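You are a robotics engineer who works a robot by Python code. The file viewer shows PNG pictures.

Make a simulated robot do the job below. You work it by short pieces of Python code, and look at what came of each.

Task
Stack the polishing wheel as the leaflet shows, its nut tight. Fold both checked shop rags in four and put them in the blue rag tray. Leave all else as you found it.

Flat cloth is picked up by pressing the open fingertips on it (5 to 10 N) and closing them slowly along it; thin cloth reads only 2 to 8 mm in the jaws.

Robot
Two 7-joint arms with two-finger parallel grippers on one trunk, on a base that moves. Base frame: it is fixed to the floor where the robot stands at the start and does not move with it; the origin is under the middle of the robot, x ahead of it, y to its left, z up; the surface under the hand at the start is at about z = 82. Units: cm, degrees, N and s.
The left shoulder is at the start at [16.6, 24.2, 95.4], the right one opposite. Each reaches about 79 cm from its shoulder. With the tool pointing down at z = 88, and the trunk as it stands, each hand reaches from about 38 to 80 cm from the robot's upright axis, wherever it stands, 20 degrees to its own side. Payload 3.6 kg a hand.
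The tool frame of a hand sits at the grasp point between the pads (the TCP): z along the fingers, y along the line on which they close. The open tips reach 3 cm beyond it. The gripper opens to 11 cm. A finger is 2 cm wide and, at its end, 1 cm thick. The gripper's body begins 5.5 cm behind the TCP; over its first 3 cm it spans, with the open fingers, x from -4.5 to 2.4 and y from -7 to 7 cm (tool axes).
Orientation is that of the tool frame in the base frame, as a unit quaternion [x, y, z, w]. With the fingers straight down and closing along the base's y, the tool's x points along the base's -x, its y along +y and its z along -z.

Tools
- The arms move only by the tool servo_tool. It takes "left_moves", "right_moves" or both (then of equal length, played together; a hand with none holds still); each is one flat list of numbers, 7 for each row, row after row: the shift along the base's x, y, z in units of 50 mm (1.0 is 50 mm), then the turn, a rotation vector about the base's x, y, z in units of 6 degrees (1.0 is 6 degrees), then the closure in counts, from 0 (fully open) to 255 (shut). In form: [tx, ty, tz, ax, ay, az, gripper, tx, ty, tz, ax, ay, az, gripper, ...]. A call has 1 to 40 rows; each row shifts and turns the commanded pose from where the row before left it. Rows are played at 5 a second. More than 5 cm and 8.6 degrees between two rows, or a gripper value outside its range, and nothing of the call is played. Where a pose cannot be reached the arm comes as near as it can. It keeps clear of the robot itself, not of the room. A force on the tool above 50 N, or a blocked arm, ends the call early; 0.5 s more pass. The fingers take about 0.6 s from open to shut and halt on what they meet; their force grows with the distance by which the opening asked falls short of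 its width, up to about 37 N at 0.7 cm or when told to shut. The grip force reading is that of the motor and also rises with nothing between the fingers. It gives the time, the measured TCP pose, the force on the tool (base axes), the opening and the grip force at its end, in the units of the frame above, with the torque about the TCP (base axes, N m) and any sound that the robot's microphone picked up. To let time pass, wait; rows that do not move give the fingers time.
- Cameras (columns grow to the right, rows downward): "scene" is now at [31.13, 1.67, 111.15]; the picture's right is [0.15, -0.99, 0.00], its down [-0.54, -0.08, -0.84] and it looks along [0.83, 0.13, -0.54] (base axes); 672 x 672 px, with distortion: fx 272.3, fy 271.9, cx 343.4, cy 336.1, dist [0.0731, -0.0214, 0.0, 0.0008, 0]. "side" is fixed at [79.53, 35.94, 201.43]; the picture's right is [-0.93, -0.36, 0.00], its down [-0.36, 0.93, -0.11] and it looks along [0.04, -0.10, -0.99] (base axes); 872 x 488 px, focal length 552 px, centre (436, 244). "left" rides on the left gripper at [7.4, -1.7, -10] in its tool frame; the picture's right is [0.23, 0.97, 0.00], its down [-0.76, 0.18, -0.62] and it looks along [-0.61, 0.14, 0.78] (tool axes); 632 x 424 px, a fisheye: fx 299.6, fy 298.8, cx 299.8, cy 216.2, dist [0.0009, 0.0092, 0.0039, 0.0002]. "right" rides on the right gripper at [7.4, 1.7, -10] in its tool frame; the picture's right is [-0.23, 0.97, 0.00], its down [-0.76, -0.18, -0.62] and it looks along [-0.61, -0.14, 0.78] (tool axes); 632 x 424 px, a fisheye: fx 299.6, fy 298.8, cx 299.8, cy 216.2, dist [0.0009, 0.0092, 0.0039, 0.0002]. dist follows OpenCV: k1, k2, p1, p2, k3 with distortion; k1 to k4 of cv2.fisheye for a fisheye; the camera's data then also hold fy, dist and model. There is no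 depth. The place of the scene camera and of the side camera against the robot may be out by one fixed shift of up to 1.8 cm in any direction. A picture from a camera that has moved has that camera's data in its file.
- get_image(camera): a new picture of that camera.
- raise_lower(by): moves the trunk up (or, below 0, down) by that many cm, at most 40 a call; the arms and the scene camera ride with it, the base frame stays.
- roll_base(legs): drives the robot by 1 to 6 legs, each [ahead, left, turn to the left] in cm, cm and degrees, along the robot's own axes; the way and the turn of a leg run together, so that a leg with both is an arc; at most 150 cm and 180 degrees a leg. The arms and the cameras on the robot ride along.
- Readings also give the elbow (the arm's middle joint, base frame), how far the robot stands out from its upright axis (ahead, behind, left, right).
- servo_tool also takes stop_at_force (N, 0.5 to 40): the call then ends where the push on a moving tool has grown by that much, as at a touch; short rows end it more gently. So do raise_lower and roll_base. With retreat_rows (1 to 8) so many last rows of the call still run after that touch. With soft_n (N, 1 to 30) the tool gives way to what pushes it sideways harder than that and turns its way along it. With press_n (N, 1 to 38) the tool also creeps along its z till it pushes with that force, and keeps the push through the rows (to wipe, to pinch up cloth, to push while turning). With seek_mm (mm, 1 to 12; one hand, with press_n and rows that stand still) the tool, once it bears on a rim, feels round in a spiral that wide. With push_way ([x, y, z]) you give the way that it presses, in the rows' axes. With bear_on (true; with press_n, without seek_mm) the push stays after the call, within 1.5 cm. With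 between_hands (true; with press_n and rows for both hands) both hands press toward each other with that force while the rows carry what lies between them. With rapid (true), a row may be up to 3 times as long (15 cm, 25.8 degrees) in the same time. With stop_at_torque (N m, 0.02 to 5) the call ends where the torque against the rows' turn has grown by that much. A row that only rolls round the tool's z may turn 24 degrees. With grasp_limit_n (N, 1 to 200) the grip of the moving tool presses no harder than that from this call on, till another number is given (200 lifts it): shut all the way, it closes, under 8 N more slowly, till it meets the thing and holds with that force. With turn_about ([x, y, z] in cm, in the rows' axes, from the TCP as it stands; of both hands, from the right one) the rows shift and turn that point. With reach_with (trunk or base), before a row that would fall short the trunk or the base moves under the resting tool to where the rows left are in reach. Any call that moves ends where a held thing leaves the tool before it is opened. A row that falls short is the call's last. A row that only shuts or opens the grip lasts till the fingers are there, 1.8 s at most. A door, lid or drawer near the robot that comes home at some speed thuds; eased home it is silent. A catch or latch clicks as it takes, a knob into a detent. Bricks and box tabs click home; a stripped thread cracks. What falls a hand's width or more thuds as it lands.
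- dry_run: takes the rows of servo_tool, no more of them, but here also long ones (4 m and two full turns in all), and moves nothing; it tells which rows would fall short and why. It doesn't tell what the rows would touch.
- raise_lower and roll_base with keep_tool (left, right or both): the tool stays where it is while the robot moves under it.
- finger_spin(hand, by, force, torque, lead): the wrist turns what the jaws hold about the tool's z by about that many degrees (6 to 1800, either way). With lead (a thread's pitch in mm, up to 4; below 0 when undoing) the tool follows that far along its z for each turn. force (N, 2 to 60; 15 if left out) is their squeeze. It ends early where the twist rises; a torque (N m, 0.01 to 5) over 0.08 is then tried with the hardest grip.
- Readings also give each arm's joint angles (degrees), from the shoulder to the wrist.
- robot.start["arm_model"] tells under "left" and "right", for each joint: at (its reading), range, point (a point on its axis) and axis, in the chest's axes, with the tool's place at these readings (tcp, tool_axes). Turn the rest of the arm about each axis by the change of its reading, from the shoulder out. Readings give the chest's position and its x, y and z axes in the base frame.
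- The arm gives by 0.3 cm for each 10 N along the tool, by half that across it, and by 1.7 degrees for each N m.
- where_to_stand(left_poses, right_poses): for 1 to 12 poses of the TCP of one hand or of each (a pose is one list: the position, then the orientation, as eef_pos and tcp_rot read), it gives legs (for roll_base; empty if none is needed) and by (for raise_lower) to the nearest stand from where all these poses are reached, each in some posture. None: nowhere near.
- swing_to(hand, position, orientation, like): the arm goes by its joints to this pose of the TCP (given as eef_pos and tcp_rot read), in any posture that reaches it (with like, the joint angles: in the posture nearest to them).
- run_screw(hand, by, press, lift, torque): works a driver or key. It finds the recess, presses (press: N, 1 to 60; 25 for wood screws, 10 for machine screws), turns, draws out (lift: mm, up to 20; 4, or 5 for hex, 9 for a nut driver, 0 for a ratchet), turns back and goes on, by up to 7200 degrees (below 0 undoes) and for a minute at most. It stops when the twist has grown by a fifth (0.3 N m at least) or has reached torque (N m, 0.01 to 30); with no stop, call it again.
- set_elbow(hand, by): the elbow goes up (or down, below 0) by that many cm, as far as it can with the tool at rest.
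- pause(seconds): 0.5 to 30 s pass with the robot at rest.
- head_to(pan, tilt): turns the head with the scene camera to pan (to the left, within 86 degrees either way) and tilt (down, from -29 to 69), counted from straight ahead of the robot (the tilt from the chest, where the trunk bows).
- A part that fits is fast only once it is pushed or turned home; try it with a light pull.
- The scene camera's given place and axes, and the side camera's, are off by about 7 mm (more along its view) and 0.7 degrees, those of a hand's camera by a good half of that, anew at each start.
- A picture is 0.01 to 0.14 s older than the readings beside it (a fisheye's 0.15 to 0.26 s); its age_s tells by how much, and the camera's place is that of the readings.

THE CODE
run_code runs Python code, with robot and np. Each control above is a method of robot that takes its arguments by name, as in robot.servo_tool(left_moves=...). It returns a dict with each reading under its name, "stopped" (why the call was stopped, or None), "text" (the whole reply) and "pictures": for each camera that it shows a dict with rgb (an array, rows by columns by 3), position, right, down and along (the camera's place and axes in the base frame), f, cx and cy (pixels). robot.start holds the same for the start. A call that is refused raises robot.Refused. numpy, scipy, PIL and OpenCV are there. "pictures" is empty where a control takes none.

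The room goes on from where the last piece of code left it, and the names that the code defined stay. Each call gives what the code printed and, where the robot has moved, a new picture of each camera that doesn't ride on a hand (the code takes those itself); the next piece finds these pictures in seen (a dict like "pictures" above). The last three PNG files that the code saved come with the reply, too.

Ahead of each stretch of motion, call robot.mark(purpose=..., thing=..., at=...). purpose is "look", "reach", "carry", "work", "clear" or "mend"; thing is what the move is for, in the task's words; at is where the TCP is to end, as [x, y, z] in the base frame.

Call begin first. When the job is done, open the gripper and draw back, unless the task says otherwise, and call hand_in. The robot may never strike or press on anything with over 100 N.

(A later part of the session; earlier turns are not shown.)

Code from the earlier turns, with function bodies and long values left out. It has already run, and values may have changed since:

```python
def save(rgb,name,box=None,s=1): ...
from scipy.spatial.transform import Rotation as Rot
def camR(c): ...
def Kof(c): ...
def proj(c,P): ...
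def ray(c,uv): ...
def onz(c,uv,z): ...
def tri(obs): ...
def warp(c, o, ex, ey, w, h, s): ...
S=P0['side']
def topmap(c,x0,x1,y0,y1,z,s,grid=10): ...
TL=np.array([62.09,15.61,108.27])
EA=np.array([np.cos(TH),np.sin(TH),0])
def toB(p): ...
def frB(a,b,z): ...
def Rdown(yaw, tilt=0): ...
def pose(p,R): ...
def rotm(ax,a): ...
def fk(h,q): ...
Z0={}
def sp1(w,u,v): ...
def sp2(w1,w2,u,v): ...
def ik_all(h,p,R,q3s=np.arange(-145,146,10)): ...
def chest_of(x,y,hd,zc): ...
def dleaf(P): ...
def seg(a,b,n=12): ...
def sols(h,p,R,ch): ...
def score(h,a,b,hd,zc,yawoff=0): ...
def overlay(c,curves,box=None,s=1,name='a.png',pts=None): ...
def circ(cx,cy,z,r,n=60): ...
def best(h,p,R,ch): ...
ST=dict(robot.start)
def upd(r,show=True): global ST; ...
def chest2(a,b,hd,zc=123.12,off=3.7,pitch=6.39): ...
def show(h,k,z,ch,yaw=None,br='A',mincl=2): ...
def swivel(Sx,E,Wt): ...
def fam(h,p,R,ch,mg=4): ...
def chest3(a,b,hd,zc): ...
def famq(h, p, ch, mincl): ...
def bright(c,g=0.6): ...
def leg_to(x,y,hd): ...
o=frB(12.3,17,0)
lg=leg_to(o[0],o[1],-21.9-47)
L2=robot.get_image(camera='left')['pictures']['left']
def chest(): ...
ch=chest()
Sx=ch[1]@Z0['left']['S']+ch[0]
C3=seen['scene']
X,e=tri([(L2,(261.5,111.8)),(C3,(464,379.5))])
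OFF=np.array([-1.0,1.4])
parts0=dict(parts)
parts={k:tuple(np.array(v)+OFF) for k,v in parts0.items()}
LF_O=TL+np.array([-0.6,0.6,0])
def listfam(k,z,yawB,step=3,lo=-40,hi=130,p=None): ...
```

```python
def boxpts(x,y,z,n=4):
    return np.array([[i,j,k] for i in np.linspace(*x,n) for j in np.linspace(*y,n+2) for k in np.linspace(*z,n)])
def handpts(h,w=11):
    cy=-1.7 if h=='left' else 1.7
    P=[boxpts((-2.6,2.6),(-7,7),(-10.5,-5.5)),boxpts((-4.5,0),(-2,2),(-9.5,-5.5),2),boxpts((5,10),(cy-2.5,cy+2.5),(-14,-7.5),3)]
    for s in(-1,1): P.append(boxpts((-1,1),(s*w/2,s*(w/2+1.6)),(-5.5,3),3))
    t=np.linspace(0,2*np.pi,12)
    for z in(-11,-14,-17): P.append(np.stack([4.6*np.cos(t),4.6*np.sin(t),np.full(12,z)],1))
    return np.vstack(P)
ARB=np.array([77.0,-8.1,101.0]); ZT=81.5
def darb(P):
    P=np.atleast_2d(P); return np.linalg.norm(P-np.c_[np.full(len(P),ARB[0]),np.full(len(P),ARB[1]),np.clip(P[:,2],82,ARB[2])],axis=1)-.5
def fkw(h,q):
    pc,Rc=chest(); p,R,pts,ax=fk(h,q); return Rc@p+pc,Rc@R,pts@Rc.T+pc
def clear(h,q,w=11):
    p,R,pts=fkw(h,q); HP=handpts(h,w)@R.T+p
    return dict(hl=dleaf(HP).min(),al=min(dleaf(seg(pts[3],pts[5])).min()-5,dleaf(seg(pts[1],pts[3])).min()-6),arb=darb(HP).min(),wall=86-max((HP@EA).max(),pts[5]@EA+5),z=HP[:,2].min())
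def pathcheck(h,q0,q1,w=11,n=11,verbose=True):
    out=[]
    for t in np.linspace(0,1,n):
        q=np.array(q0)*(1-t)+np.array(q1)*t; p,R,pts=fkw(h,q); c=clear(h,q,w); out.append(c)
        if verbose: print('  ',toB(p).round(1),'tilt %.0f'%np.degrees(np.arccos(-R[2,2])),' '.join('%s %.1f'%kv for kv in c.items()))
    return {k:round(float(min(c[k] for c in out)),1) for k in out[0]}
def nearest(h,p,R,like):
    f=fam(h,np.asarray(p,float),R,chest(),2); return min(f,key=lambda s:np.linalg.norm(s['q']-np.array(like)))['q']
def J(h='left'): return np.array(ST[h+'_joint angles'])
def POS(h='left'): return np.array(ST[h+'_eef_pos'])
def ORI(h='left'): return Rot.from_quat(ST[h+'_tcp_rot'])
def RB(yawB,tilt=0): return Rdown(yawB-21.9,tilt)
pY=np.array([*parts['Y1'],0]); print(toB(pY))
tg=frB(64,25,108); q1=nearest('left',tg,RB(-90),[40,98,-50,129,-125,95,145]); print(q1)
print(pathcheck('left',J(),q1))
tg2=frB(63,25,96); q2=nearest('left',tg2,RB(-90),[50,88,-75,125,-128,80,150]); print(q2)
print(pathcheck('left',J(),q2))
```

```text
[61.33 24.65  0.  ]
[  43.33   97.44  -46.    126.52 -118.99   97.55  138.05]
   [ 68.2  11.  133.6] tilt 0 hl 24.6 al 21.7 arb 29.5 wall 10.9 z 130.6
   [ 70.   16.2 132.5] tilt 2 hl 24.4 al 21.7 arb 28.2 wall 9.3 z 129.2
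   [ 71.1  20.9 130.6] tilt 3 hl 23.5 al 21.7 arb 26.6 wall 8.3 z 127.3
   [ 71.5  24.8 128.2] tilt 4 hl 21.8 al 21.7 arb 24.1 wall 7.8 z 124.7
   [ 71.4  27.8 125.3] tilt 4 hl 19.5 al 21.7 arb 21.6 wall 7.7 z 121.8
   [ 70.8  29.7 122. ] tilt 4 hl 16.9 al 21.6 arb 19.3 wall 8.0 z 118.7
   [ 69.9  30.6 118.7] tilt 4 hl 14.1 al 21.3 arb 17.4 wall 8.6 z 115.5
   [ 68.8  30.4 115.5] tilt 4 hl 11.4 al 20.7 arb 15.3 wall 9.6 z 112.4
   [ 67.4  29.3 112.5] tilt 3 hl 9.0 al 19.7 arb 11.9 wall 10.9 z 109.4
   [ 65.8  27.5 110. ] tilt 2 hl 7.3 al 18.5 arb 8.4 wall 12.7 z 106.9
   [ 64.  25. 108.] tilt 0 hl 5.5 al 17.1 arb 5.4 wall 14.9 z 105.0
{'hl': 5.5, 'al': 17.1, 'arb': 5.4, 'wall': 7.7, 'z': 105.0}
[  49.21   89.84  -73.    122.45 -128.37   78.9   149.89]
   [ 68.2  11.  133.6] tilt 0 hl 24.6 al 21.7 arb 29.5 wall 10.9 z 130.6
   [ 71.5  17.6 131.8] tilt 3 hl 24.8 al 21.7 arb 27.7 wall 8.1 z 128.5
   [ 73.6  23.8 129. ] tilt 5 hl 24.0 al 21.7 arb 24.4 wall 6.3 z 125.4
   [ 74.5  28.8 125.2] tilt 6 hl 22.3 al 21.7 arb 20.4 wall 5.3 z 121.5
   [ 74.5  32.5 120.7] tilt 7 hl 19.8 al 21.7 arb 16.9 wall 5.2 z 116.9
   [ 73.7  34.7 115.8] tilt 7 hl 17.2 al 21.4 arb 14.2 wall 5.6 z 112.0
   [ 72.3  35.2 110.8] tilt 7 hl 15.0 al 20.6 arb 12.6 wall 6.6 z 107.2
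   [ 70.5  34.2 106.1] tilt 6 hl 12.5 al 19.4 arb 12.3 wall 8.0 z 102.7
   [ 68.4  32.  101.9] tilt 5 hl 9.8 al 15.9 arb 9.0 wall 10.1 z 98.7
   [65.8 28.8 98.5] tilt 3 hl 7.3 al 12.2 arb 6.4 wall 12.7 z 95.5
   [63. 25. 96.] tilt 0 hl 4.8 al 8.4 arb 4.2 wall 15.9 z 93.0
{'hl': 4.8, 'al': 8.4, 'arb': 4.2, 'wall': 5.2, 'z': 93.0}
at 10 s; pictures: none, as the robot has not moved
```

```python
def swing(h,p,R,like=None,show=False):
    kw=dict(hand=h,position=[round(float(x),2) for x in p],orientation=[float(x) for x in R.as_quat()])
    if like is not None: kw['like']=[float(x) for x in like]
    r=upd(robot.swing_to(**kw),show); brief(h,r); return r
def brief(h,r=None):
    print(h,'t',ST['time'],'B',toB(POS(h)),'F',ST[h+'_contact_force'],'M',ST[h+'_moment'],'w',ST[h+'_grip_width'],'gf',ST[h+'_gripper_force'],'q',J(h).round(0),'E',toB(ST[h+'_elbow']).round(0),'zc',ST['chest position'][2])
    if r is not None:
        known=('time','left_','right_','trunk travel','robot x','stands out','chest ','head pan')
        ex_=[l for l in r['text'].split('\n') if not l.startswith(known)]
        if ex_ or r['stopped']: print('   >>',r['stopped'],ex_)
def cam(h='left'):
    c=robot.get_image(camera=h)['pictures'][h]
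    if h in('left','right'): c['tcp']=POS(h); c['R']=ORI(h); c['q']=J(h); c['w']=ST[h+'_grip_width']
    return c
robot.mark(purpose='reach',thing='yellow flange',at=list(tg.round(1)))
r=swing('left',tg,RB(-90),q1,True)
L4=cam(); save(L4['rgb'],'a.png',None,2)
```

```text
time: 12.6
left_eef_pos: [68.75, -0.68, 107.94]
left_tcp_rot: [0.83, 0.558, -0.001, 0.002]
left_contact_force: [-0.1, 0.2, 0.1]
left_moment: [-0.02, -0.01, 0.0]
left_grip_width: 11.02
left_gripper_force: 0.2
left_joint angles: [42.5, 97.9, -45.4, 126.7, -118.6, 96.8, 138.0]
left_elbow: [70.58, 27.9, 131.5]
right_eef_pos: [22.8, -22.3, 129.1]
right_tcp_rot: [0.558, 0.83, -0.004, 0.001]
right_contact_force: [0.1, 0.2, 0.1]
right_moment: [-0.02, 0.01, 0.0]
right_grip_width: 11.02
right_gripper_force: 0.1
right_joint angles: [128.1, 27.4, -89.8, 111.1, -94.7, 115.0, -133.7]
right_elbow: [-5.39, -28.1, 144.69]
trunk travel left (down, up): [-40.0, 36.4]
robot x, y, heading: [17.68, 11.88, -68.1]
stands out: [40.0, 29.0, 62.0, 42.0]
chest position: [18.38, 9.48, 128.63]
chest axes: [[0.3695, -0.9263, -0.0732], [0.9288, 0.3705, -0.0002], [0.0273, -0.0679, 0.9973]]
head pan, tilt: [61.9, 44.9]
left t 12.6 B [ 64.04  25.01 107.94] F [-0.1, 0.2, 0.1] M [-0.02, -0.01, 0.0] w 11.02 gf 0.2 q [  42.   98.  -45.  127. -119.   97.  138.] E [ 55.  52. 132.] zc 128.63
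at 13 s; pictures: scene, side, a.png
```

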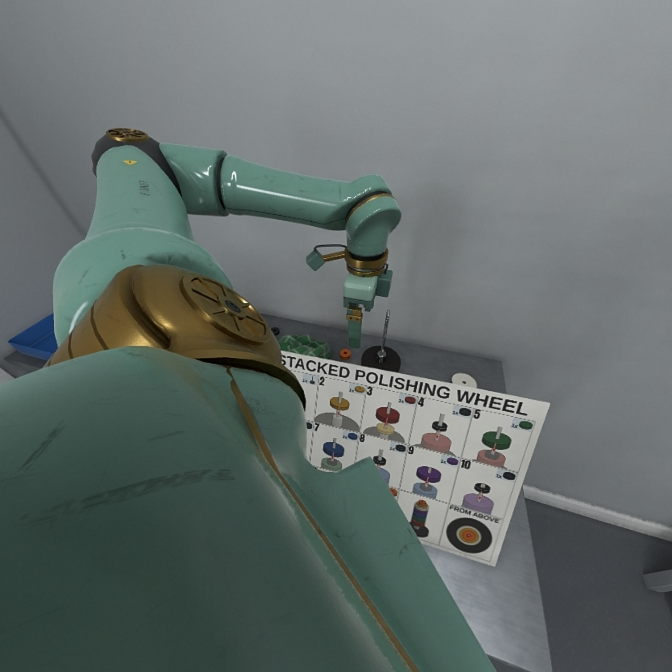

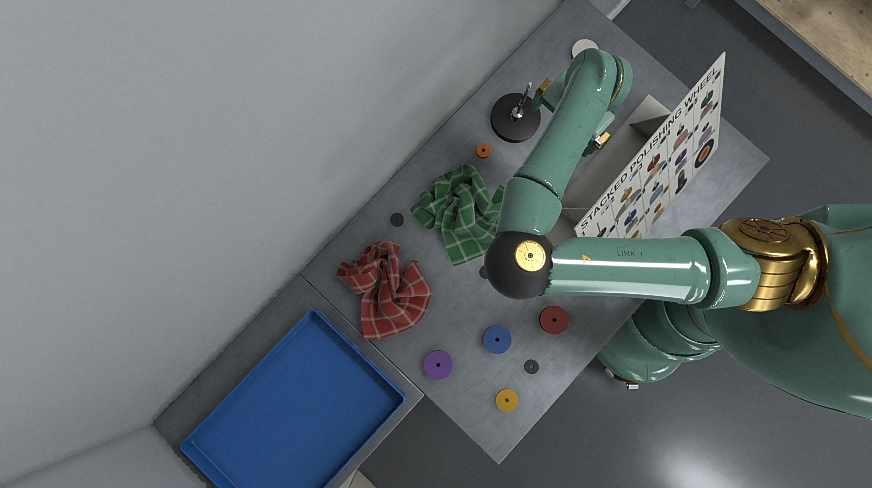

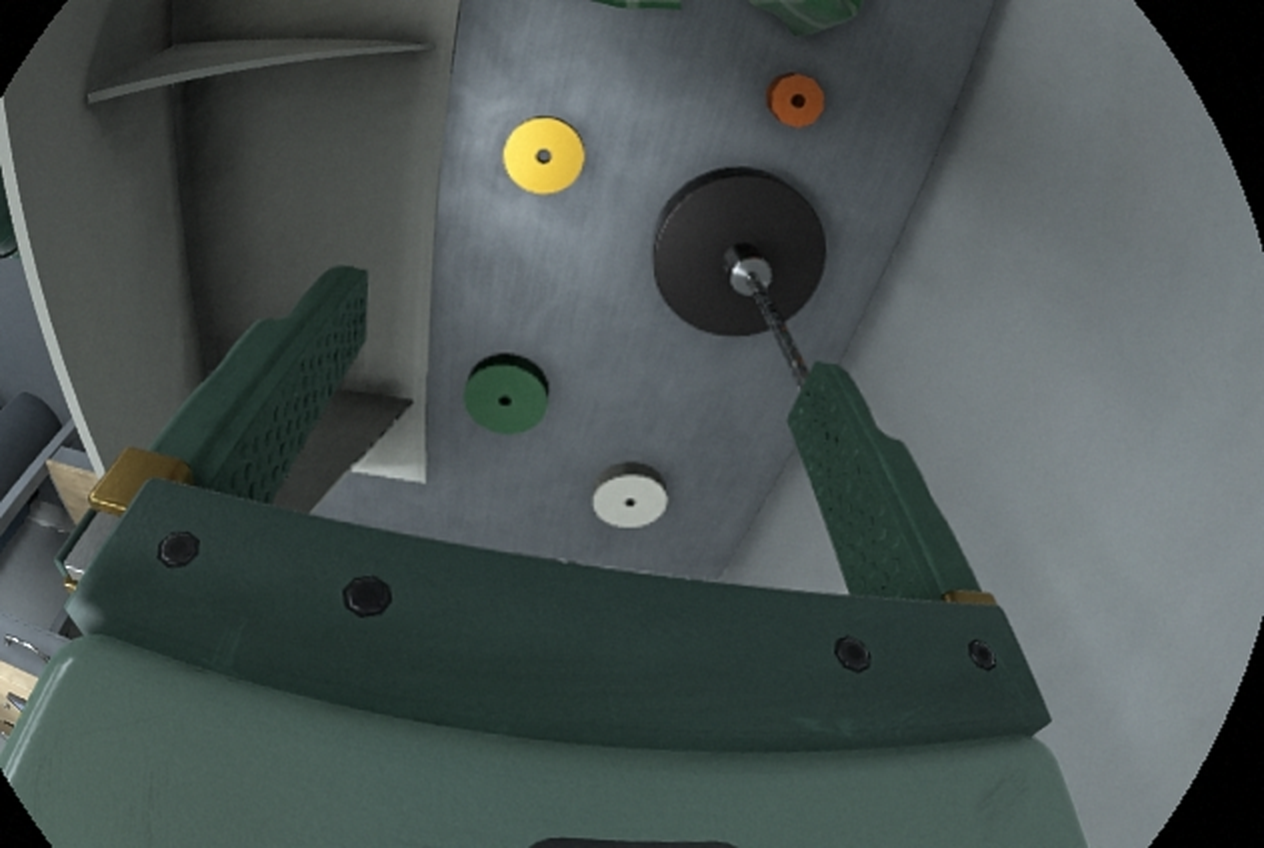

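```python
def hole(c,uv,r=5):
    # dark blob centre near uv (sub-pixel)
    g=np.asarray(c['rgb']).astype(float).max(2); u,v=uv
    for it in range(3):
        x0,y0=int(round(u)),int(round(v)); X,Y=np.meshgrid(np.arange(x0-r-1,x0+r+2),np.arange(y0-r-1,y0+r+2))
        G=g[Y,X]; D=np.hypot(X-u,Y-v); bg=np.median(G[(D>r-1)&(D<r+1)]); mn=G[D<r].min()
        Wt=np.clip((bg-G)/(bg-mn)*1.6-0.3,0,1)*(D<r); u,v=(Wt*X).sum()/Wt.sum(),(Wt*Y).sum()/Wt.sum()
    return np.array([u,v])
for n,a_,b_,s_ in [('green',(260.5,40),(252,200),(599.7,109.3)),('white',(261.5,111.8),(314.7,251),(585.3,51.7)),('nut',(416.3,32.5),(398.5,50.3),(483.3,150))]:
    ua,ub=hole(L2,a_,4),hole(L4,b_,5); X,e=tri([(L2,ua),(L4,ub)]); print(n,ua,ub,X,toB(X),e, 'side',onz(S,s_,X[2])[0])
X,e=tri([(L2,(369.5,59)),(L4,(375,137.5))]); print('collar',X,toB(X),e)
X,e=tri([(L2,(197,50.5)),(L4,(212.5,241))]); print('easel corner',X,toB(X),e)
uY=hole(L4,(271.5,77.7),6); print('Y1',uY,toB(onz(L4,uY,82.3)[0]))
print('leaf edge',toB(onz(L4,(2,50),108.3)[0]),toB(onz(L4,(50,235),108.3)[0]))
print('rib',toB(onz(L4,(215,23),82)[0]),toB(onz(L4,(206,200),82)[0]),toB(onz(L4,(44,50),95)[0]),toB(onz(L4,(44,50),100)[0]))
print('wall foot',toB(onz(L4,(495,2),81.5)[0]),toB(onz(L4,(362,287),81.5)[0]))
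save(L4['rgb'],'a.png',(220,20,440,280),5)
```

```text
green [259.23  40.69] [251.96 200.09] [ 59.6  -16.6   83.44] [61.49  6.83 83.44] [0.25, 0.25] side [ 61.27 -17.26  83.44]
white [261.34 111.62] [314.62 250.82] [ 67.2  -27.69  83.94] [72.68 -0.62 83.94] [0.27, 0.27] side [ 68.7  -28.41  83.94]
nut [416.1   32.18] [398.61  49.98] [80.51  1.67 83.78] [74.07 31.57 83.78] [0.12, 0.12] side [82.02  0.72 83.78]
collar [76.57 -8.   86.4 ] [74.03 21.14 86.4 ] [0.12, 0.12]
easel corner [ 50.62 -24.06  82.79] [55.95 -3.44 82.79] [0.25, 0.25]
Y1 [271.32  77.84] [60.83 24.23 82.3 ]
leaf edge [ 50.19  30.7  108.3 ] [ 50.27  20.33 108.3 ]
rib [53.09 29.76 82.  ] [54.19  4.27 82.  ] [39.84 28.07 95.  ] [ 44.72  29.02 100.  ]
wall foot [84.95 42.7  81.5 ] [ 85.2  -11.12  81.5 ]
at 13 s; pictures: a.png
```

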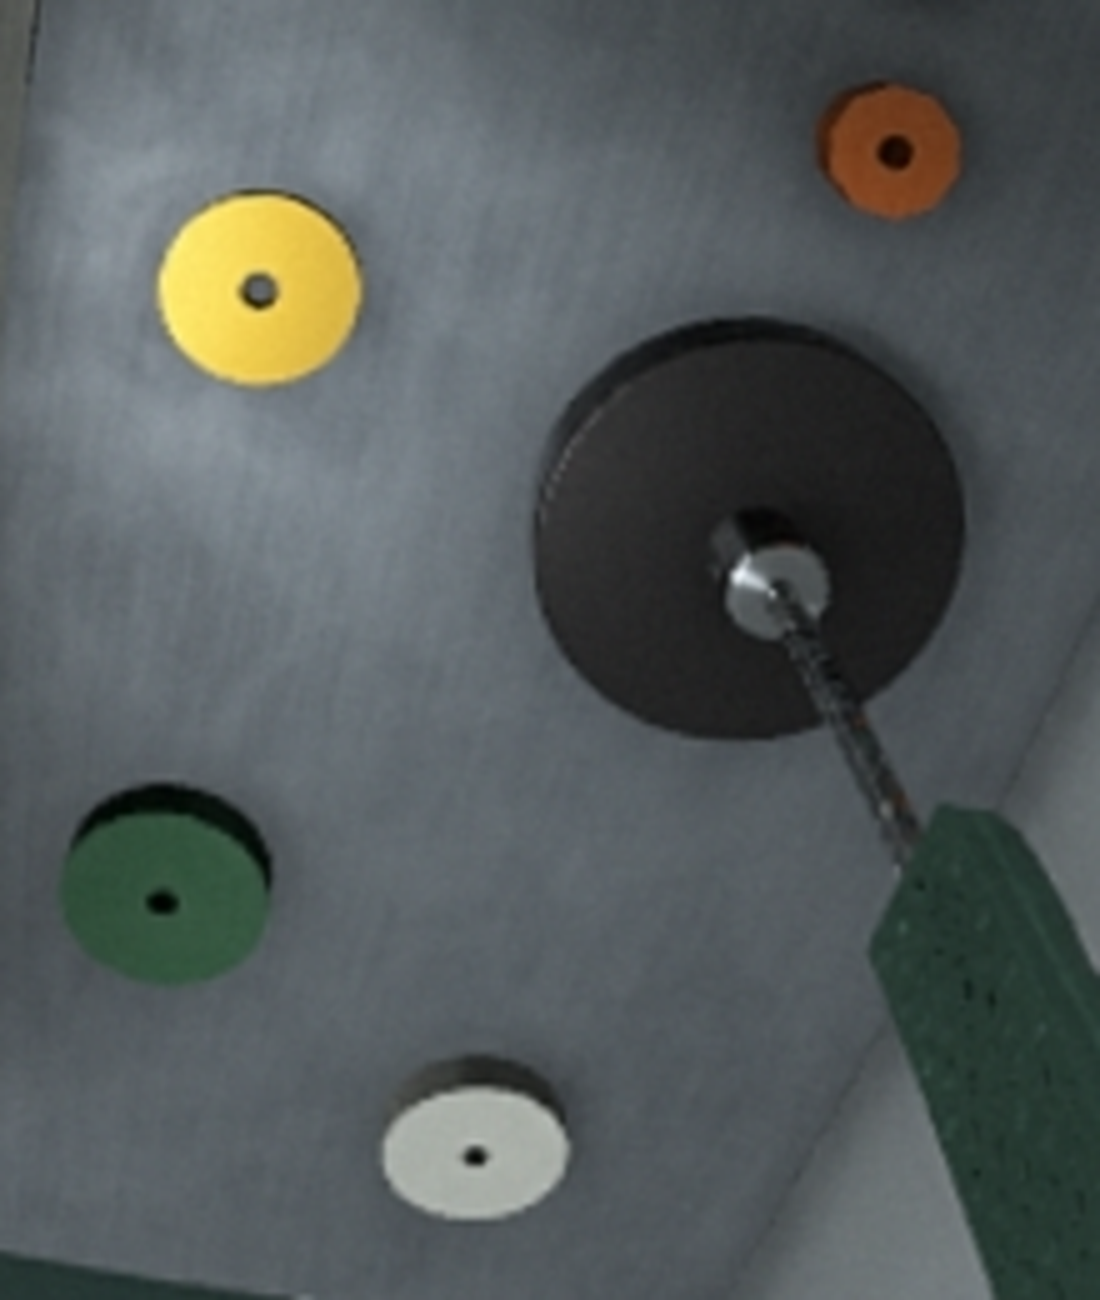

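```python
from scipy.spatial.transform import Slerp
from scipy.interpolate import CubicSpline, PchipInterpolator
GR={'left':0,'right':0}
def cnt(w): return float(np.clip(255*(1-w/11.02),0,255))
def mkrows(h,wps,R=None,g=None,step=3.0,n=None,smooth=True,grange=(0,1),rrange=(0,1),ease=True):
    P=np.vstack([POS(h)]+[np.asarray(w,float) for w in wps]); d=np.r_[0,np.cumsum(np.linalg.norm(np.diff(P,axis=0),axis=1)+1e-6)]
    R0=ORI(h); R=R0 if R is None else R; rv=(R*R0.inv()).as_rotvec(); ang=np.degrees(np.linalg.norm(rv))
    if n is None: n=int(max(1,np.ceil(d[-1]/step*(1.25 if ease else 1)),np.ceil(ang/(rrange[1]-rrange[0])/6.2)))
    t=np.linspace(0,1,n+1); s=(0.5*t+0.5*(3*t**2-2*t**3)) if ease else t
    f=PchipInterpolator(d/d[-1],P) if smooth and len(P)>2 else (lambda x: np.stack([np.interp(x,d/d[-1],P[:,i]) for i in range(3)],1))
    X=f(s); fr=np.clip((s-rrange[0])/(rrange[1]-rrange[0]),0,1); g0=GR[h]; g=g0 if g is None else g
    fg=np.clip((t-grange[0])/(grange[1]-grange[0]),0,1); rows=[]
    for i in range(n):
        rows.append(list((X[i+1]-X[i])/5)+list(np.degrees(rv*(fr[i+1]-fr[i]))/6)+[g0+(g-g0)*fg[i+1]])
    return rows
def flat(rows): return [round(float(x),5) for r in rows for x in r]
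def play(h,rows,show=False,**kw):
    r=upd(robot.servo_tool(**{h+'_moves':flat(rows)},**kw),show); GR[h]=rows[-1][6]; brief(h,r); return r
def go(h,wps,R=None,g=None,step=3.0,n=None,grange=(0,1),rrange=(0,1),smooth=True,**kw):
    return play(h,mkrows(h,wps,R,g,step,n,smooth,grange,rrange),**kw)
def still(g,n=1): return [[0,0,0,0,0,0,g] for i in range(n)]
LF_O=LF_O-1.1*EA; ARB=frB(74.1,21.1,101.3); ZT=82
rows=mkrows('left',[frB(62.3,24.7,100),frB(61.2,24.4,91)],RB(-90),cnt(6.8))
print(robot.dry_run(left_moves=flat(rows))['text'])
robot.mark(purpose='reach',thing='yellow flange',at=list(frB(60.9,24.3,85.1).round(1)))
r=play('left',rows); print(clear('left',J(),6.8))
L5=cam(); save(L5['rgb'],'a.png',None,2)
```

```text
every row is in reach
left t 14.8 B [61.13 24.35 91.06] F [-0.3, 0.1, 0.3] M [-0.01, -0.04, 0.0] w 6.8 gf 0.0 q [  29.   84.  -60.  121. -135.   75.  156.] E [ 57.  49. 124.] zc 128.62
   >> None ["left joints allow a turn about the tool's z of: [330.0, -10.0]"]
{'hl': np.float64(6.299275027071126), 'al': np.float64(6.015048020051651), 'arb': np.float64(5.458070516269016), 'wall': np.float64(17.80800857788668), 'z': np.float64(88.09515183488939)}
at 15 s; pictures: scene, side, a.png
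```

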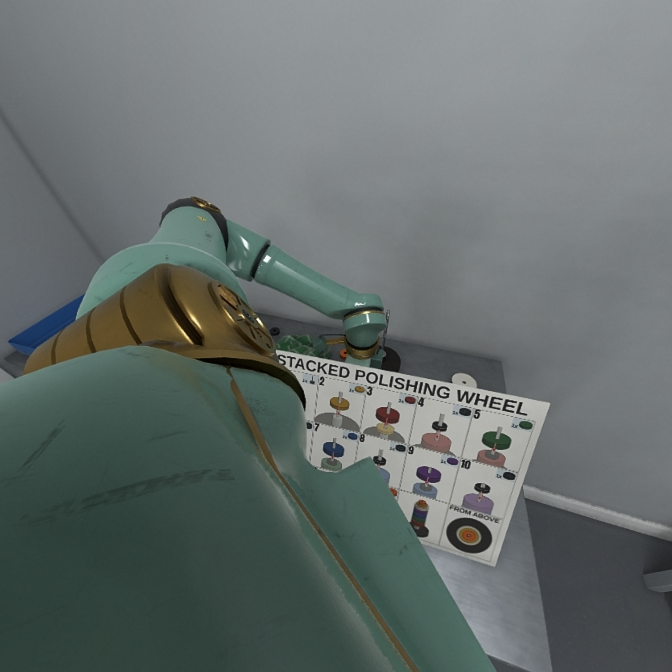

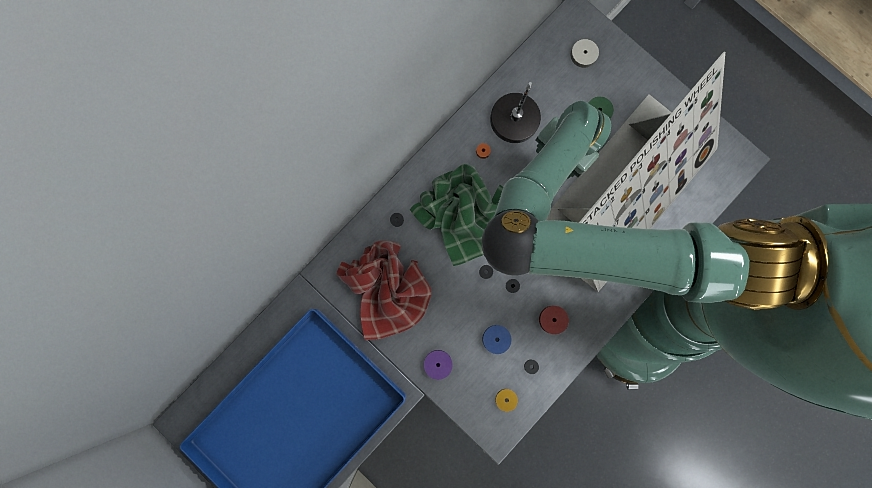

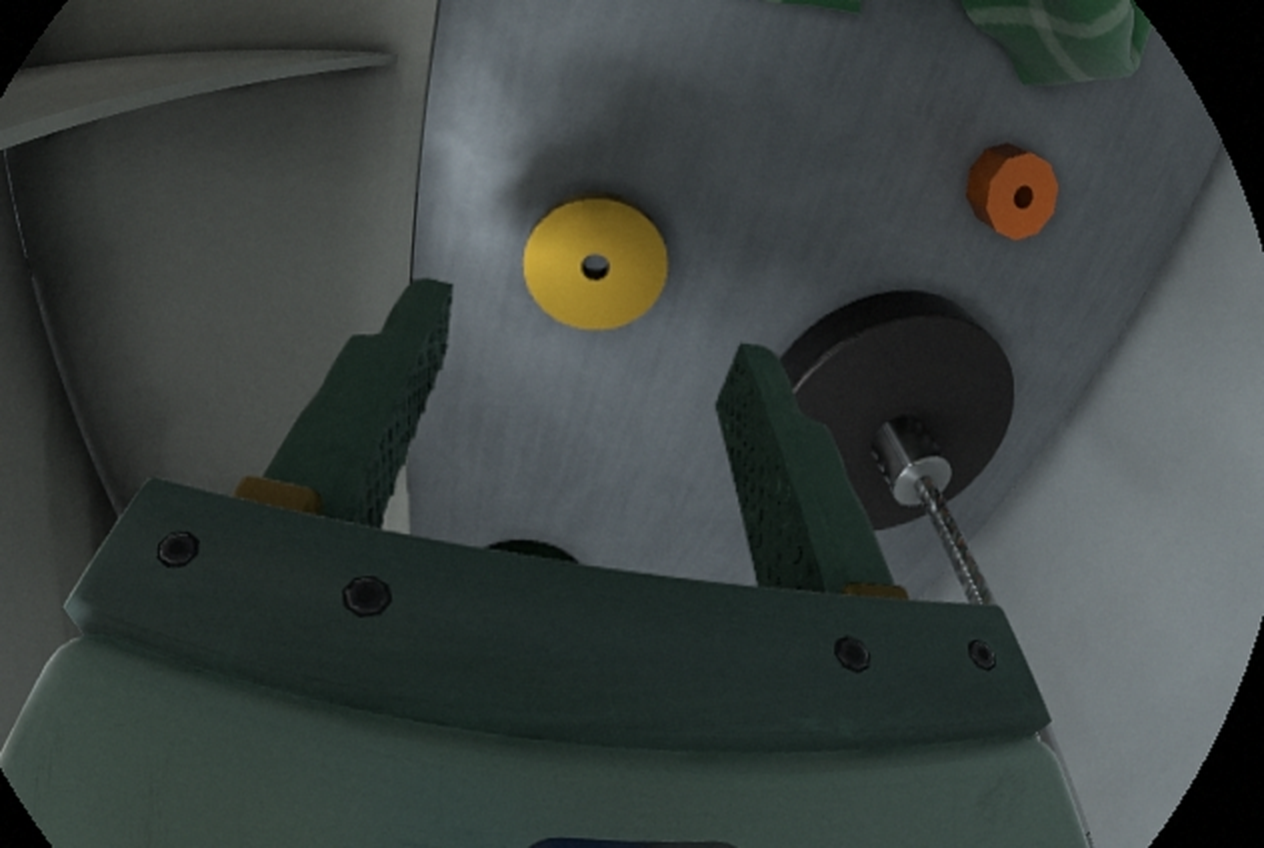

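```python
from scipy.optimize import least_squares
from scipy.ndimage import map_coordinates, gaussian_filter
def tool2w(c,P): return c['R'].apply(np.atleast_2d(P))+c['tcp']
def w2tool(c,P): return c['R'].inv().apply(np.atleast_2d(P)-c['tcp'])
def fingers(c):
    w=c['w']; return [tool2w(c,[[1,s*w/2,-3],[1,s*w/2,3],[-1,s*w/2,3],[-1,s*w/2,-3]]) for s in(-1,1)]
def edgefit(c,curvefn,x0,span=3.0,iters=4,gam=0.7,ret=False,minstr=4):
    # curvefn(x)->list of (N,3) polylines ; fits to the strongest colour edge across each
    I=gaussian_filter(255*(np.asarray(c['rgb'],float)/255)**gam,(0.6,0.6,0)); x=np.array(x0,float)
    for it in range(iters):
        Q=[];N=[];Wt=[]; sp=max(1.5,span*(1-it/iters)); ts=np.arange(-sp,sp+.01,.1)
        for cv in curvefn(x):
            uv=proj(c,cv); tg=np.gradient(uv,axis=0); nr=np.c_[-tg[:,1],tg[:,0]]; nr/=np.linalg.norm(nr,axis=1,keepdims=True)
            def samp(o): 
                P=uv[:,None]+(ts+o)[None,:,None]*nr[:,None]
                return np.stack([map_coordinates(I[...,k],[P[...,1],P[...,0]],order=1,mode='nearest') for k in range(3)],-1)
            G=np.linalg.norm(samp(.7)-samp(-.7),axis=-1); m=G.max(1,keepdims=True); j=G.argmax(1)
            w=np.clip(G-.7*m,0,None)*(np.abs(ts[None]-ts[j][:,None])<1.2); t=(w*ts).sum(1)/(w.sum(1)+1e-9)
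            Q.append(uv+t[:,None]*nr);N.append(nr);Wt.append(np.clip(m[:,0]/20,0,1)*(m[:,0]>minstr)*(np.abs(t)<sp-.3))
        Q=np.vstack(Q);N=np.vstack(N);Wt=np.concatenate(Wt)
        f=lambda x:((proj(c,np.vstack(curvefn(x)))-Q)*N).sum(1)*Wt
        x=least_squares(f,x,loss='cauchy',f_scale=.3).x
    res=f(x); return (x,np.median(np.abs(res[Wt>.3])),float((Wt>.3).mean()))
uY5=(297.5,133.3)
print('tri',tri([(L4,uY),(L5,uY5)]), tri([(L4,hole(L4,(398.5,50.3),5)),(L5,hole(L5,(511.5,98.3),7))]))
for c in (L4,L5):
    p=onz(c,uY if c is L4 else uY5,82.8)[0]
    x,e,k=edgefit(c,lambda x:[circ(x[0],x[1],82.8,x[2])],[p[0],p[1],2.25]); print(x,toB([x[0],x[1],0]),e,k)
    xh,e,k=edgefit(c,lambda x:[circ(x[0],x[1],82.8,x[2])],[x[0],x[1],.45],span=2); print(' hole',xh,e,k)
overlay(bright(L5),fingers(L5)+[circ(x[0],x[1],82.8,x[2]),circ(xh[0],xh[1],82.8,xh[2])],(160,70,440,290),4.5)
overlay(bright(L4),fingers(L4),(100,100,500,320),3,'b.png')
```

```text
tri (array([65.64,  0.01, 83.34]), [0.04, 0.04]) (array([80.36,  1.74, 83.9 ]), [0.05, 0.05])
[65.53 -0.11  2.32] [60.84 24.35  0.  ] 0.0678829635520179 1.0
 hole [65.54 -0.1   0.44] 0.05941033918592216 1.0
[65.62 -0.19  2.36] [60.96 24.3   0.  ] 0.08995319132518748 1.0
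 hole [65.62 -0.18  0.45] 0.10408339533397223 1.0
at 15 s; pictures: a.png, b.png
```

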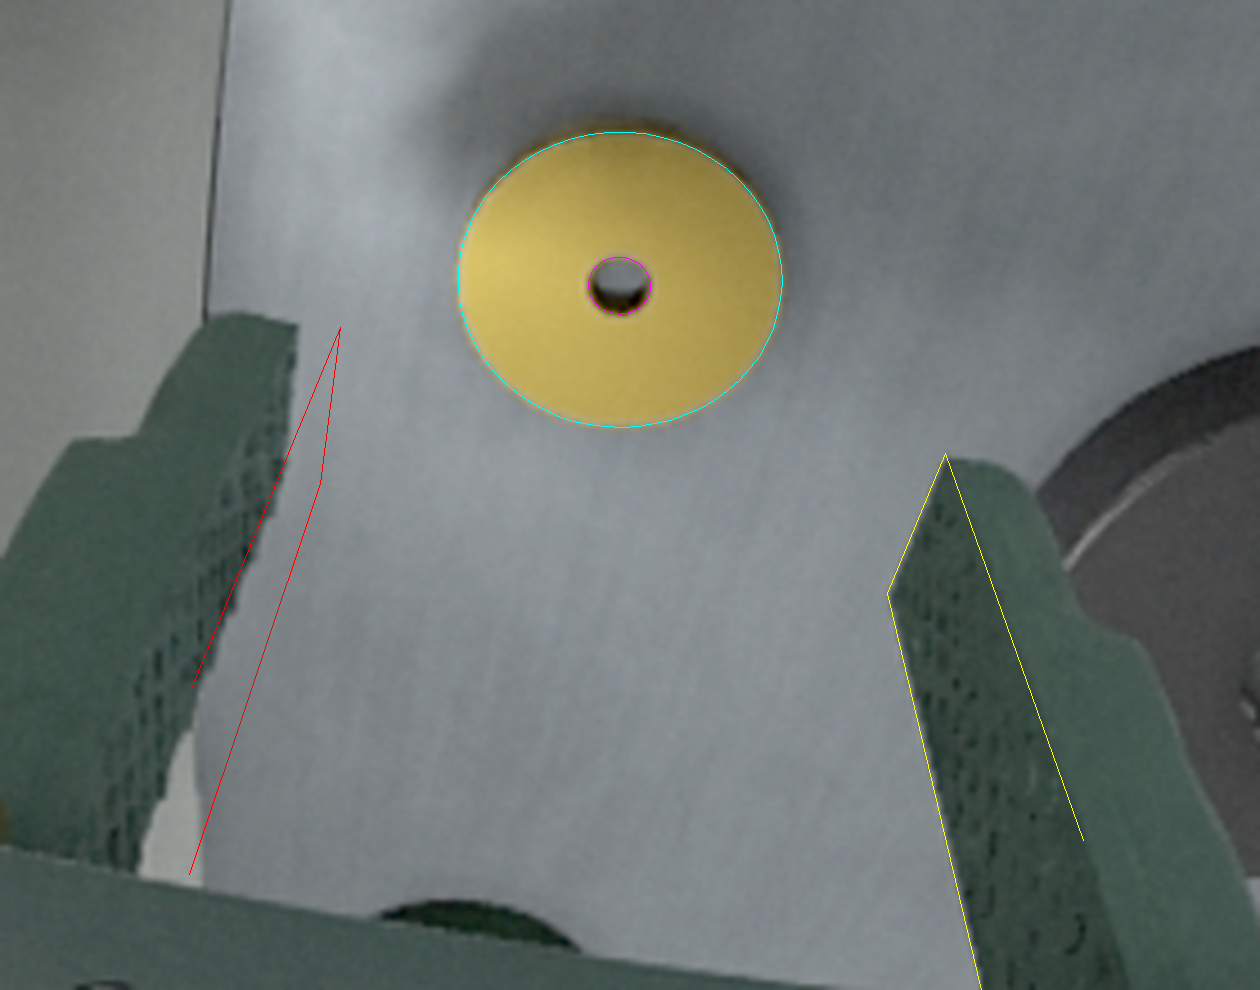

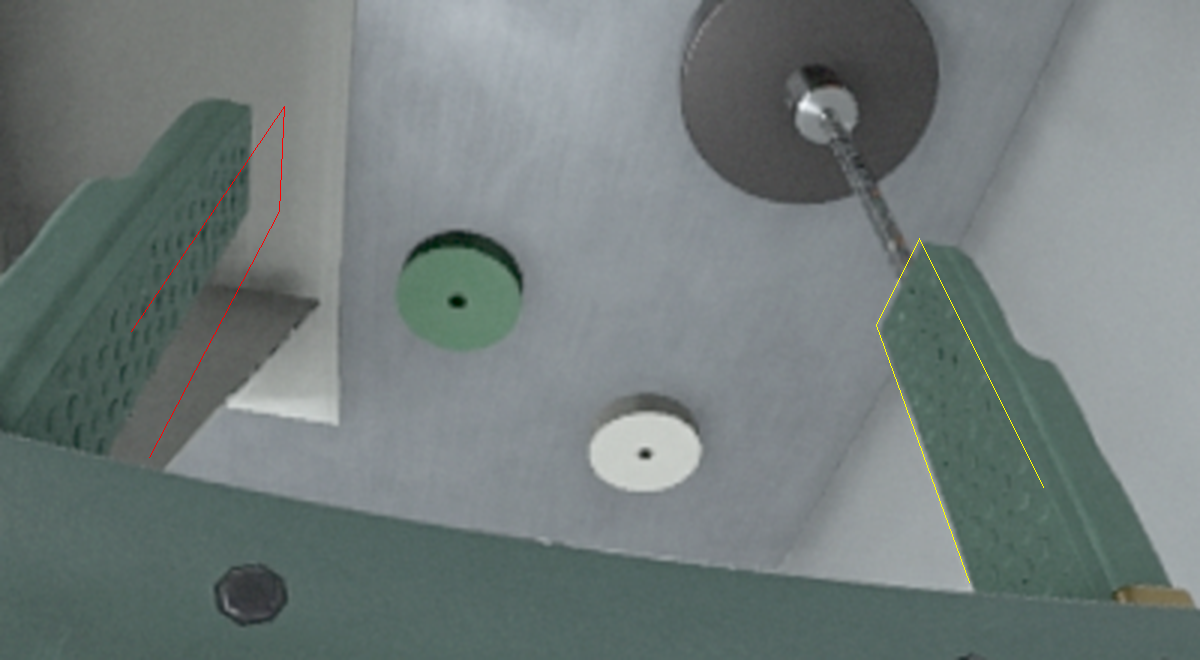

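```python
obsF=[(L5,[(225.7,141.5),(222.4,176.6),(369.9,171.3),(357,202.2)]),(L4,[(183.2,134.5),(182,170),(406.8,180.5),(392.8,208.8)])]
def corr(c,x):
    d=dict(c); Rw=c['R']*Rot.from_rotvec(np.radians(x[3:6]))*c['R'].inv()
    d['position']=np.asarray(c['position'])+c['R'].apply(x[:3])
    for k in('right','down','along'): d[k]=Rw.apply(c[k])
    return d
def fr_(x):
    r=[]
    for c,uv in obsF:
        w=c['w']; P=tool2w(c,[[1,-w/2,3],[-1,-w/2,3],[1,w/2,3],[-1,w/2,3]]); r+=list((proj(corr(c,x),P)-uv).ravel())
    return np.r_[np.array(r)/0.6,x[:3]/0.5,x[3:]/0.3]
xl=least_squares(fr_,np.zeros(6)).x; print(xl,fr_(xl))
CAL={'left':xl,'right':np.zeros(6)}
L4c,L5c=corr(L4,xl),corr(L5,xl)
X,e=tri([(L4c,uY),(L5c,uY5)]); print(X,toB(X),e)
print(tri([(L4c,hole(L4,(398.5,50.3),5)),(L5c,hole(L5,(511.5,98.3),7))]))
for c in (L4c,L5c):
    p=onz(c,uY if c is L4c else uY5,82.7)[0]
    x,e,k=edgefit(c,lambda x:[circ(x[0],x[1],x[2],2.3)],[p[0],p[1],82.7]); print(x,toB(x),e,k)
```

```text
[-0.31  0.29  0.81 -0.15 -0.27  0.04] [ 0.94 -0.73 -0.17  1.9  -1.01 -1.64 -2.22  1.37  0.33 -1.27  0.72  0.63  1.83 -1.99 -0.36  2.03 -0.63  0.57  1.62 -0.5  -0.9   0.13]
[65.76 -0.66 82.13] [61.26 23.91 82.13] [0.05, 0.05]
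(array([80.56,  1.18, 83.06]), [0.1, 0.1])
[65.75 -0.62 82.42] [61.23 23.95 82.42] 0.06120296159717516 1.0
[65.81 -0.5  82.47] [61.25 24.09 82.47] 0.09200795451090867 1.0
at 15 s; pictures: none, as the robot has not moved
```

```python
_cam0=cam
def cam(h='left'):
    c=robot.get_image(camera=h)['pictures'][h]
    if h in('left','right'):
        c['tcp']=POS(h); c['R']=ORI(h); c['q']=J(h); c['w']=ST[h+'_grip_width']; raw=c; c=corr(c,CAL[h]); c['raw']=raw
    return c
p=frB(61.25,24.0,85.6)
r=go('left',[p],RB(-90),step=2.5)
rows=[[0,0,-0.06,0,0,0,GR['left']]]*7+[[0,0,0.03,0,0,0,GR['left']]]
r=play('left',rows,stop_at_force=3,retreat_rows=1)
```

```text
left t 15.9 B [61.32 23.99 85.57] F [-0.2, -0.2, 0.3] M [0.02, -0.04, 0.0] w 6.8 gf 0.1 q [  26.   77.  -62.  113. -140.   71.  157.] E [ 57.  48. 120.] zc 128.62
   >> None ["left joints allow a turn about the tool's z of: [330.0, -20.0]"]
left t 17.7 B [61.33 24.   85.01] F [-0.3, 0.1, 0.2] M [-0.02, -0.04, 0.01] w 6.8 gf 0.0 q [  25.   76.  -62.  112. -140.   71.  157.] E [ 57.  48. 120.] zc 128.62
   >> None ["left joints allow a turn about the tool's z of: [340.0, -20.0]", 'a touch in row 4; it went on from row 8']
at 18 s; pictures: scene, side
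```

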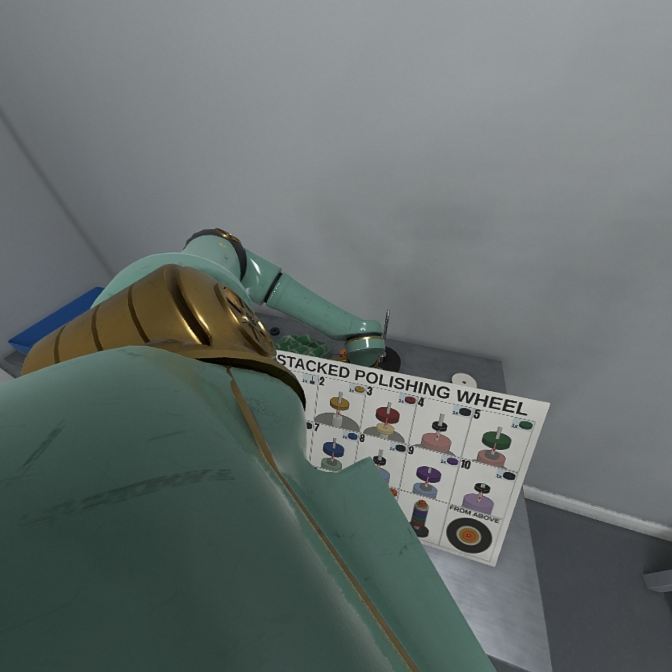

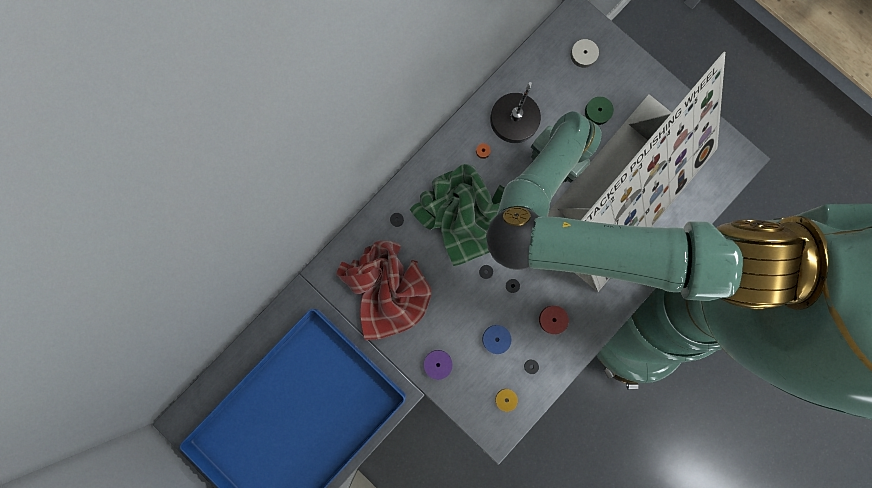

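```python
L6=cam()
r=play('left',still(255,1),grasp_limit_n=22)
L7=cam()
for c in (L6,L7):
    p=tool2w(c,[0,0,2.3])[0]; x,e,k=edgefit(c,lambda x:[circ(x[0],x[1],x[2],2.3)],p,span=8,iters=6); print(x,w2tool(c,x),e,k)
overlay(bright(L7),fingers(L7)+[circ(*x,2.3),circ(*x,.44)],(190,90,410,260),5.5)
```

```text
left t 19.7 B [61.26 24.08 85.07] F [-0.3, 0.1, 0.2] M [-0.02, -0.04, 0.0] w 4.43 gf 20.7 q [  25.   76.  -62.  112. -140.   71.  157.] E [ 57.  48. 120.] zc 128.62
   >> None ["left joints allow a turn about the tool's z of: [340.0, -20.0]"]
[65.83 -0.51 82.61] [[ 0.07 -0.06  2.4 ]] 0.08302602118214537 1.0
[65.84 -0.48 82.48] [[0.03 0.01 2.59]] 0.11501677761117507 0.9833333333333333
at 20 s; pictures: scene, side, a.png
```

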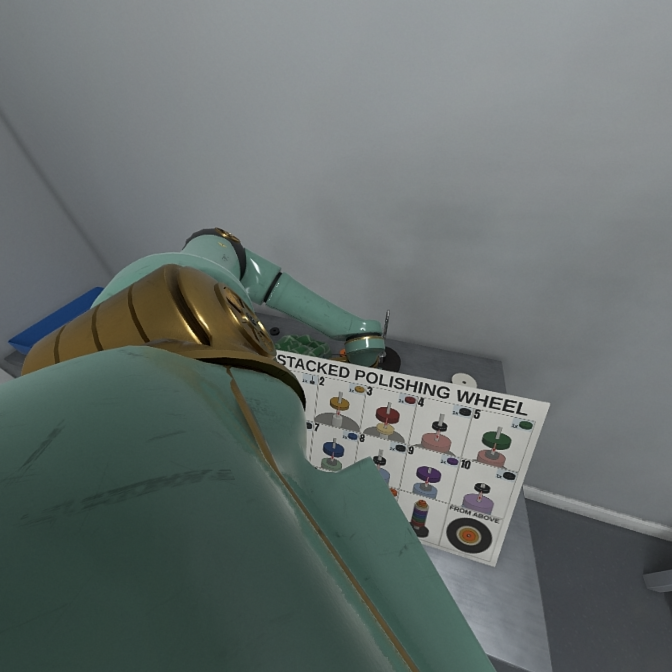

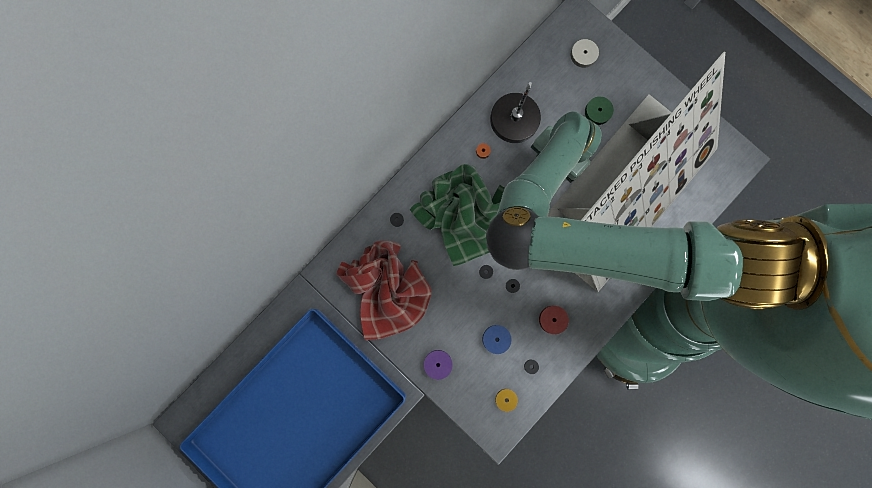

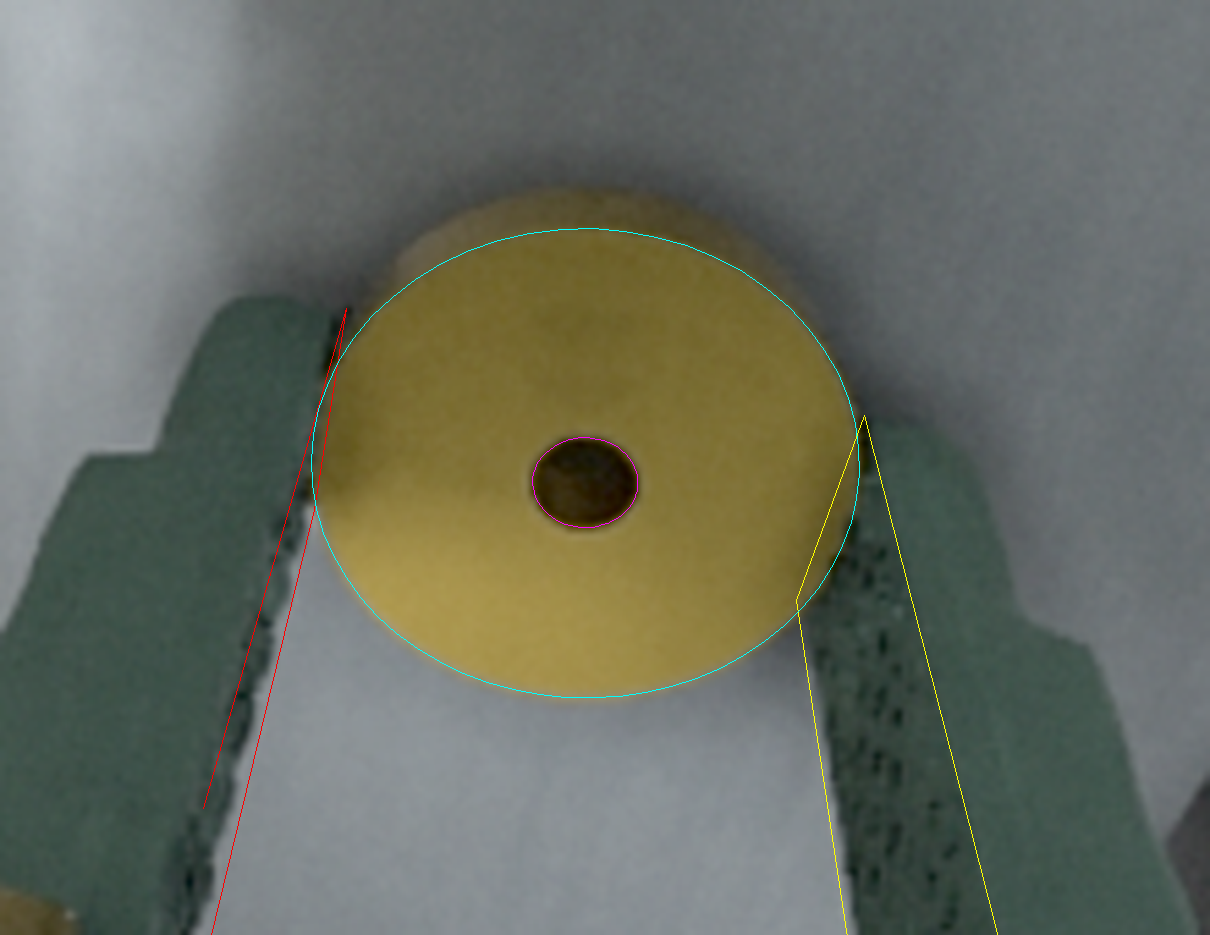

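```python
def cone(c,z,p0,r0,span=4):
    x,e,k=edgefit(c,lambda x:[circ(x[0],x[1],z,x[2])],[p0[0],p0[1],r0],span=span); return x
for z in (82.2,82.4,82.6,82.8):
    print(z,[cone(c,z,onz(c,proj(c,[65.8,-.55,82.5]),z)[0],2.3).round(3).tolist() for c in (L4c,L5c,L6)])
def arc(cx,cy,z,r,a0,a1,n=30):
    t=np.radians(np.linspace(a0,a1,n)); return np.stack([cx+r*np.cos(t),cy+r*np.sin(t),np.full(n,z)],1)
def thick(c,x,r,t0):
    a=np.degrees(np.arctan2(c['position'][1]-x[1],c['position'][0]-x[0]))
    return edgefit(c,lambda t:[arc(x[0],x[1],x[2]-t[0],r,a-45,a+45)],[t0],span=3)
print(thick(L7,x,2.3,.8))
# arbor from the foot's top circle and the collar
for c in (L4c,L5c):
    print('collar',toB(onz(c,(375,137.5) if c is L4c else (461,239.5),86.0)[0]))
X,e=tri([(L4c,(374.8,137.7)),(L5c,(461,239.5))]); print(X,toB(X),e)
L2c=dict(L2); L2c['R']=Rot.from_quat([0.559, 0.829, 0.001, -0.003]); L2c=corr(L2c,xl)
for z in (100,100.5,101,101.5): print(z,toB(onz(L2c,(396.5,78),z)[0]), toB(onz(L2c,(369.5,59),X[2])[0]))
```

```text
82.2 [[65.719, -0.661, 2.315], [65.793, -0.61, 2.335], [65.787, -0.754, 2.381]]
82.4 [[65.743, -0.62, 2.302], [65.807, -0.527, 2.31], [65.809, -0.635, 2.341]]
82.6 [[65.768, -0.58, 2.288], [65.821, -0.445, 2.284], [65.831, -0.515, 2.302]]
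82.8 [[65.793, -0.539, 2.275], [65.835, -0.362, 2.258], [65.852, -0.396, 2.263]]
(array([0.9]), np.float64(0.1427810413069947), 1.0)
collar [74.14 20.76 86.  ]
collar [74.26 20.93 86.  ]
[76.59 -8.31 86.06] [74.16 20.86 86.06] [0.12, 0.12]
100 [ 75.22  21.32 100.  ] [74.74 21.01 86.06]
100.5 [ 75.04  21.24 100.5 ] [74.74 21.01 86.06]
101 [ 74.87  21.16 101.  ] [74.74 21.01 86.06]
101.5 [ 74.7   21.07 101.5 ] [74.74 21.01 86.06]
at 20 s; pictures: none, as the robot has not moved
```

```python
robot.mark(purpose='carry',thing='yellow flange',at=list(frB(74.2,20.9,105.5).round(1)))
rows=mkrows('left',[frB(61.6,23.8,92),frB(62.8,22.8,101),frB(65,21.5,105.6),frB(67.7,20.9,106.3)],RB(-90),step=3)
print(robot.dry_run(left_moves=flat(rows))['text'])
r=play('left',rows)
L8=cam(); save(bright(L8,.8)['rgb'],'a.png',(180,40,500,300),4)
```

```text
every row is in reach
left t 22.5 B [ 67.74  20.84 106.32] F [-0.3, 0.1, -0.8] M [-0.02, -0.03, 0.0] w 4.43 gf 20.9 q [  45.   83.  -44.  116. -131.  109.  131.] E [ 58.  48. 126.] zc 128.62
   >> None ["left joints allow a turn about the tool's z of: [300.0, -40.0]"]
at 22 s; pictures: scene, side, a.png
```

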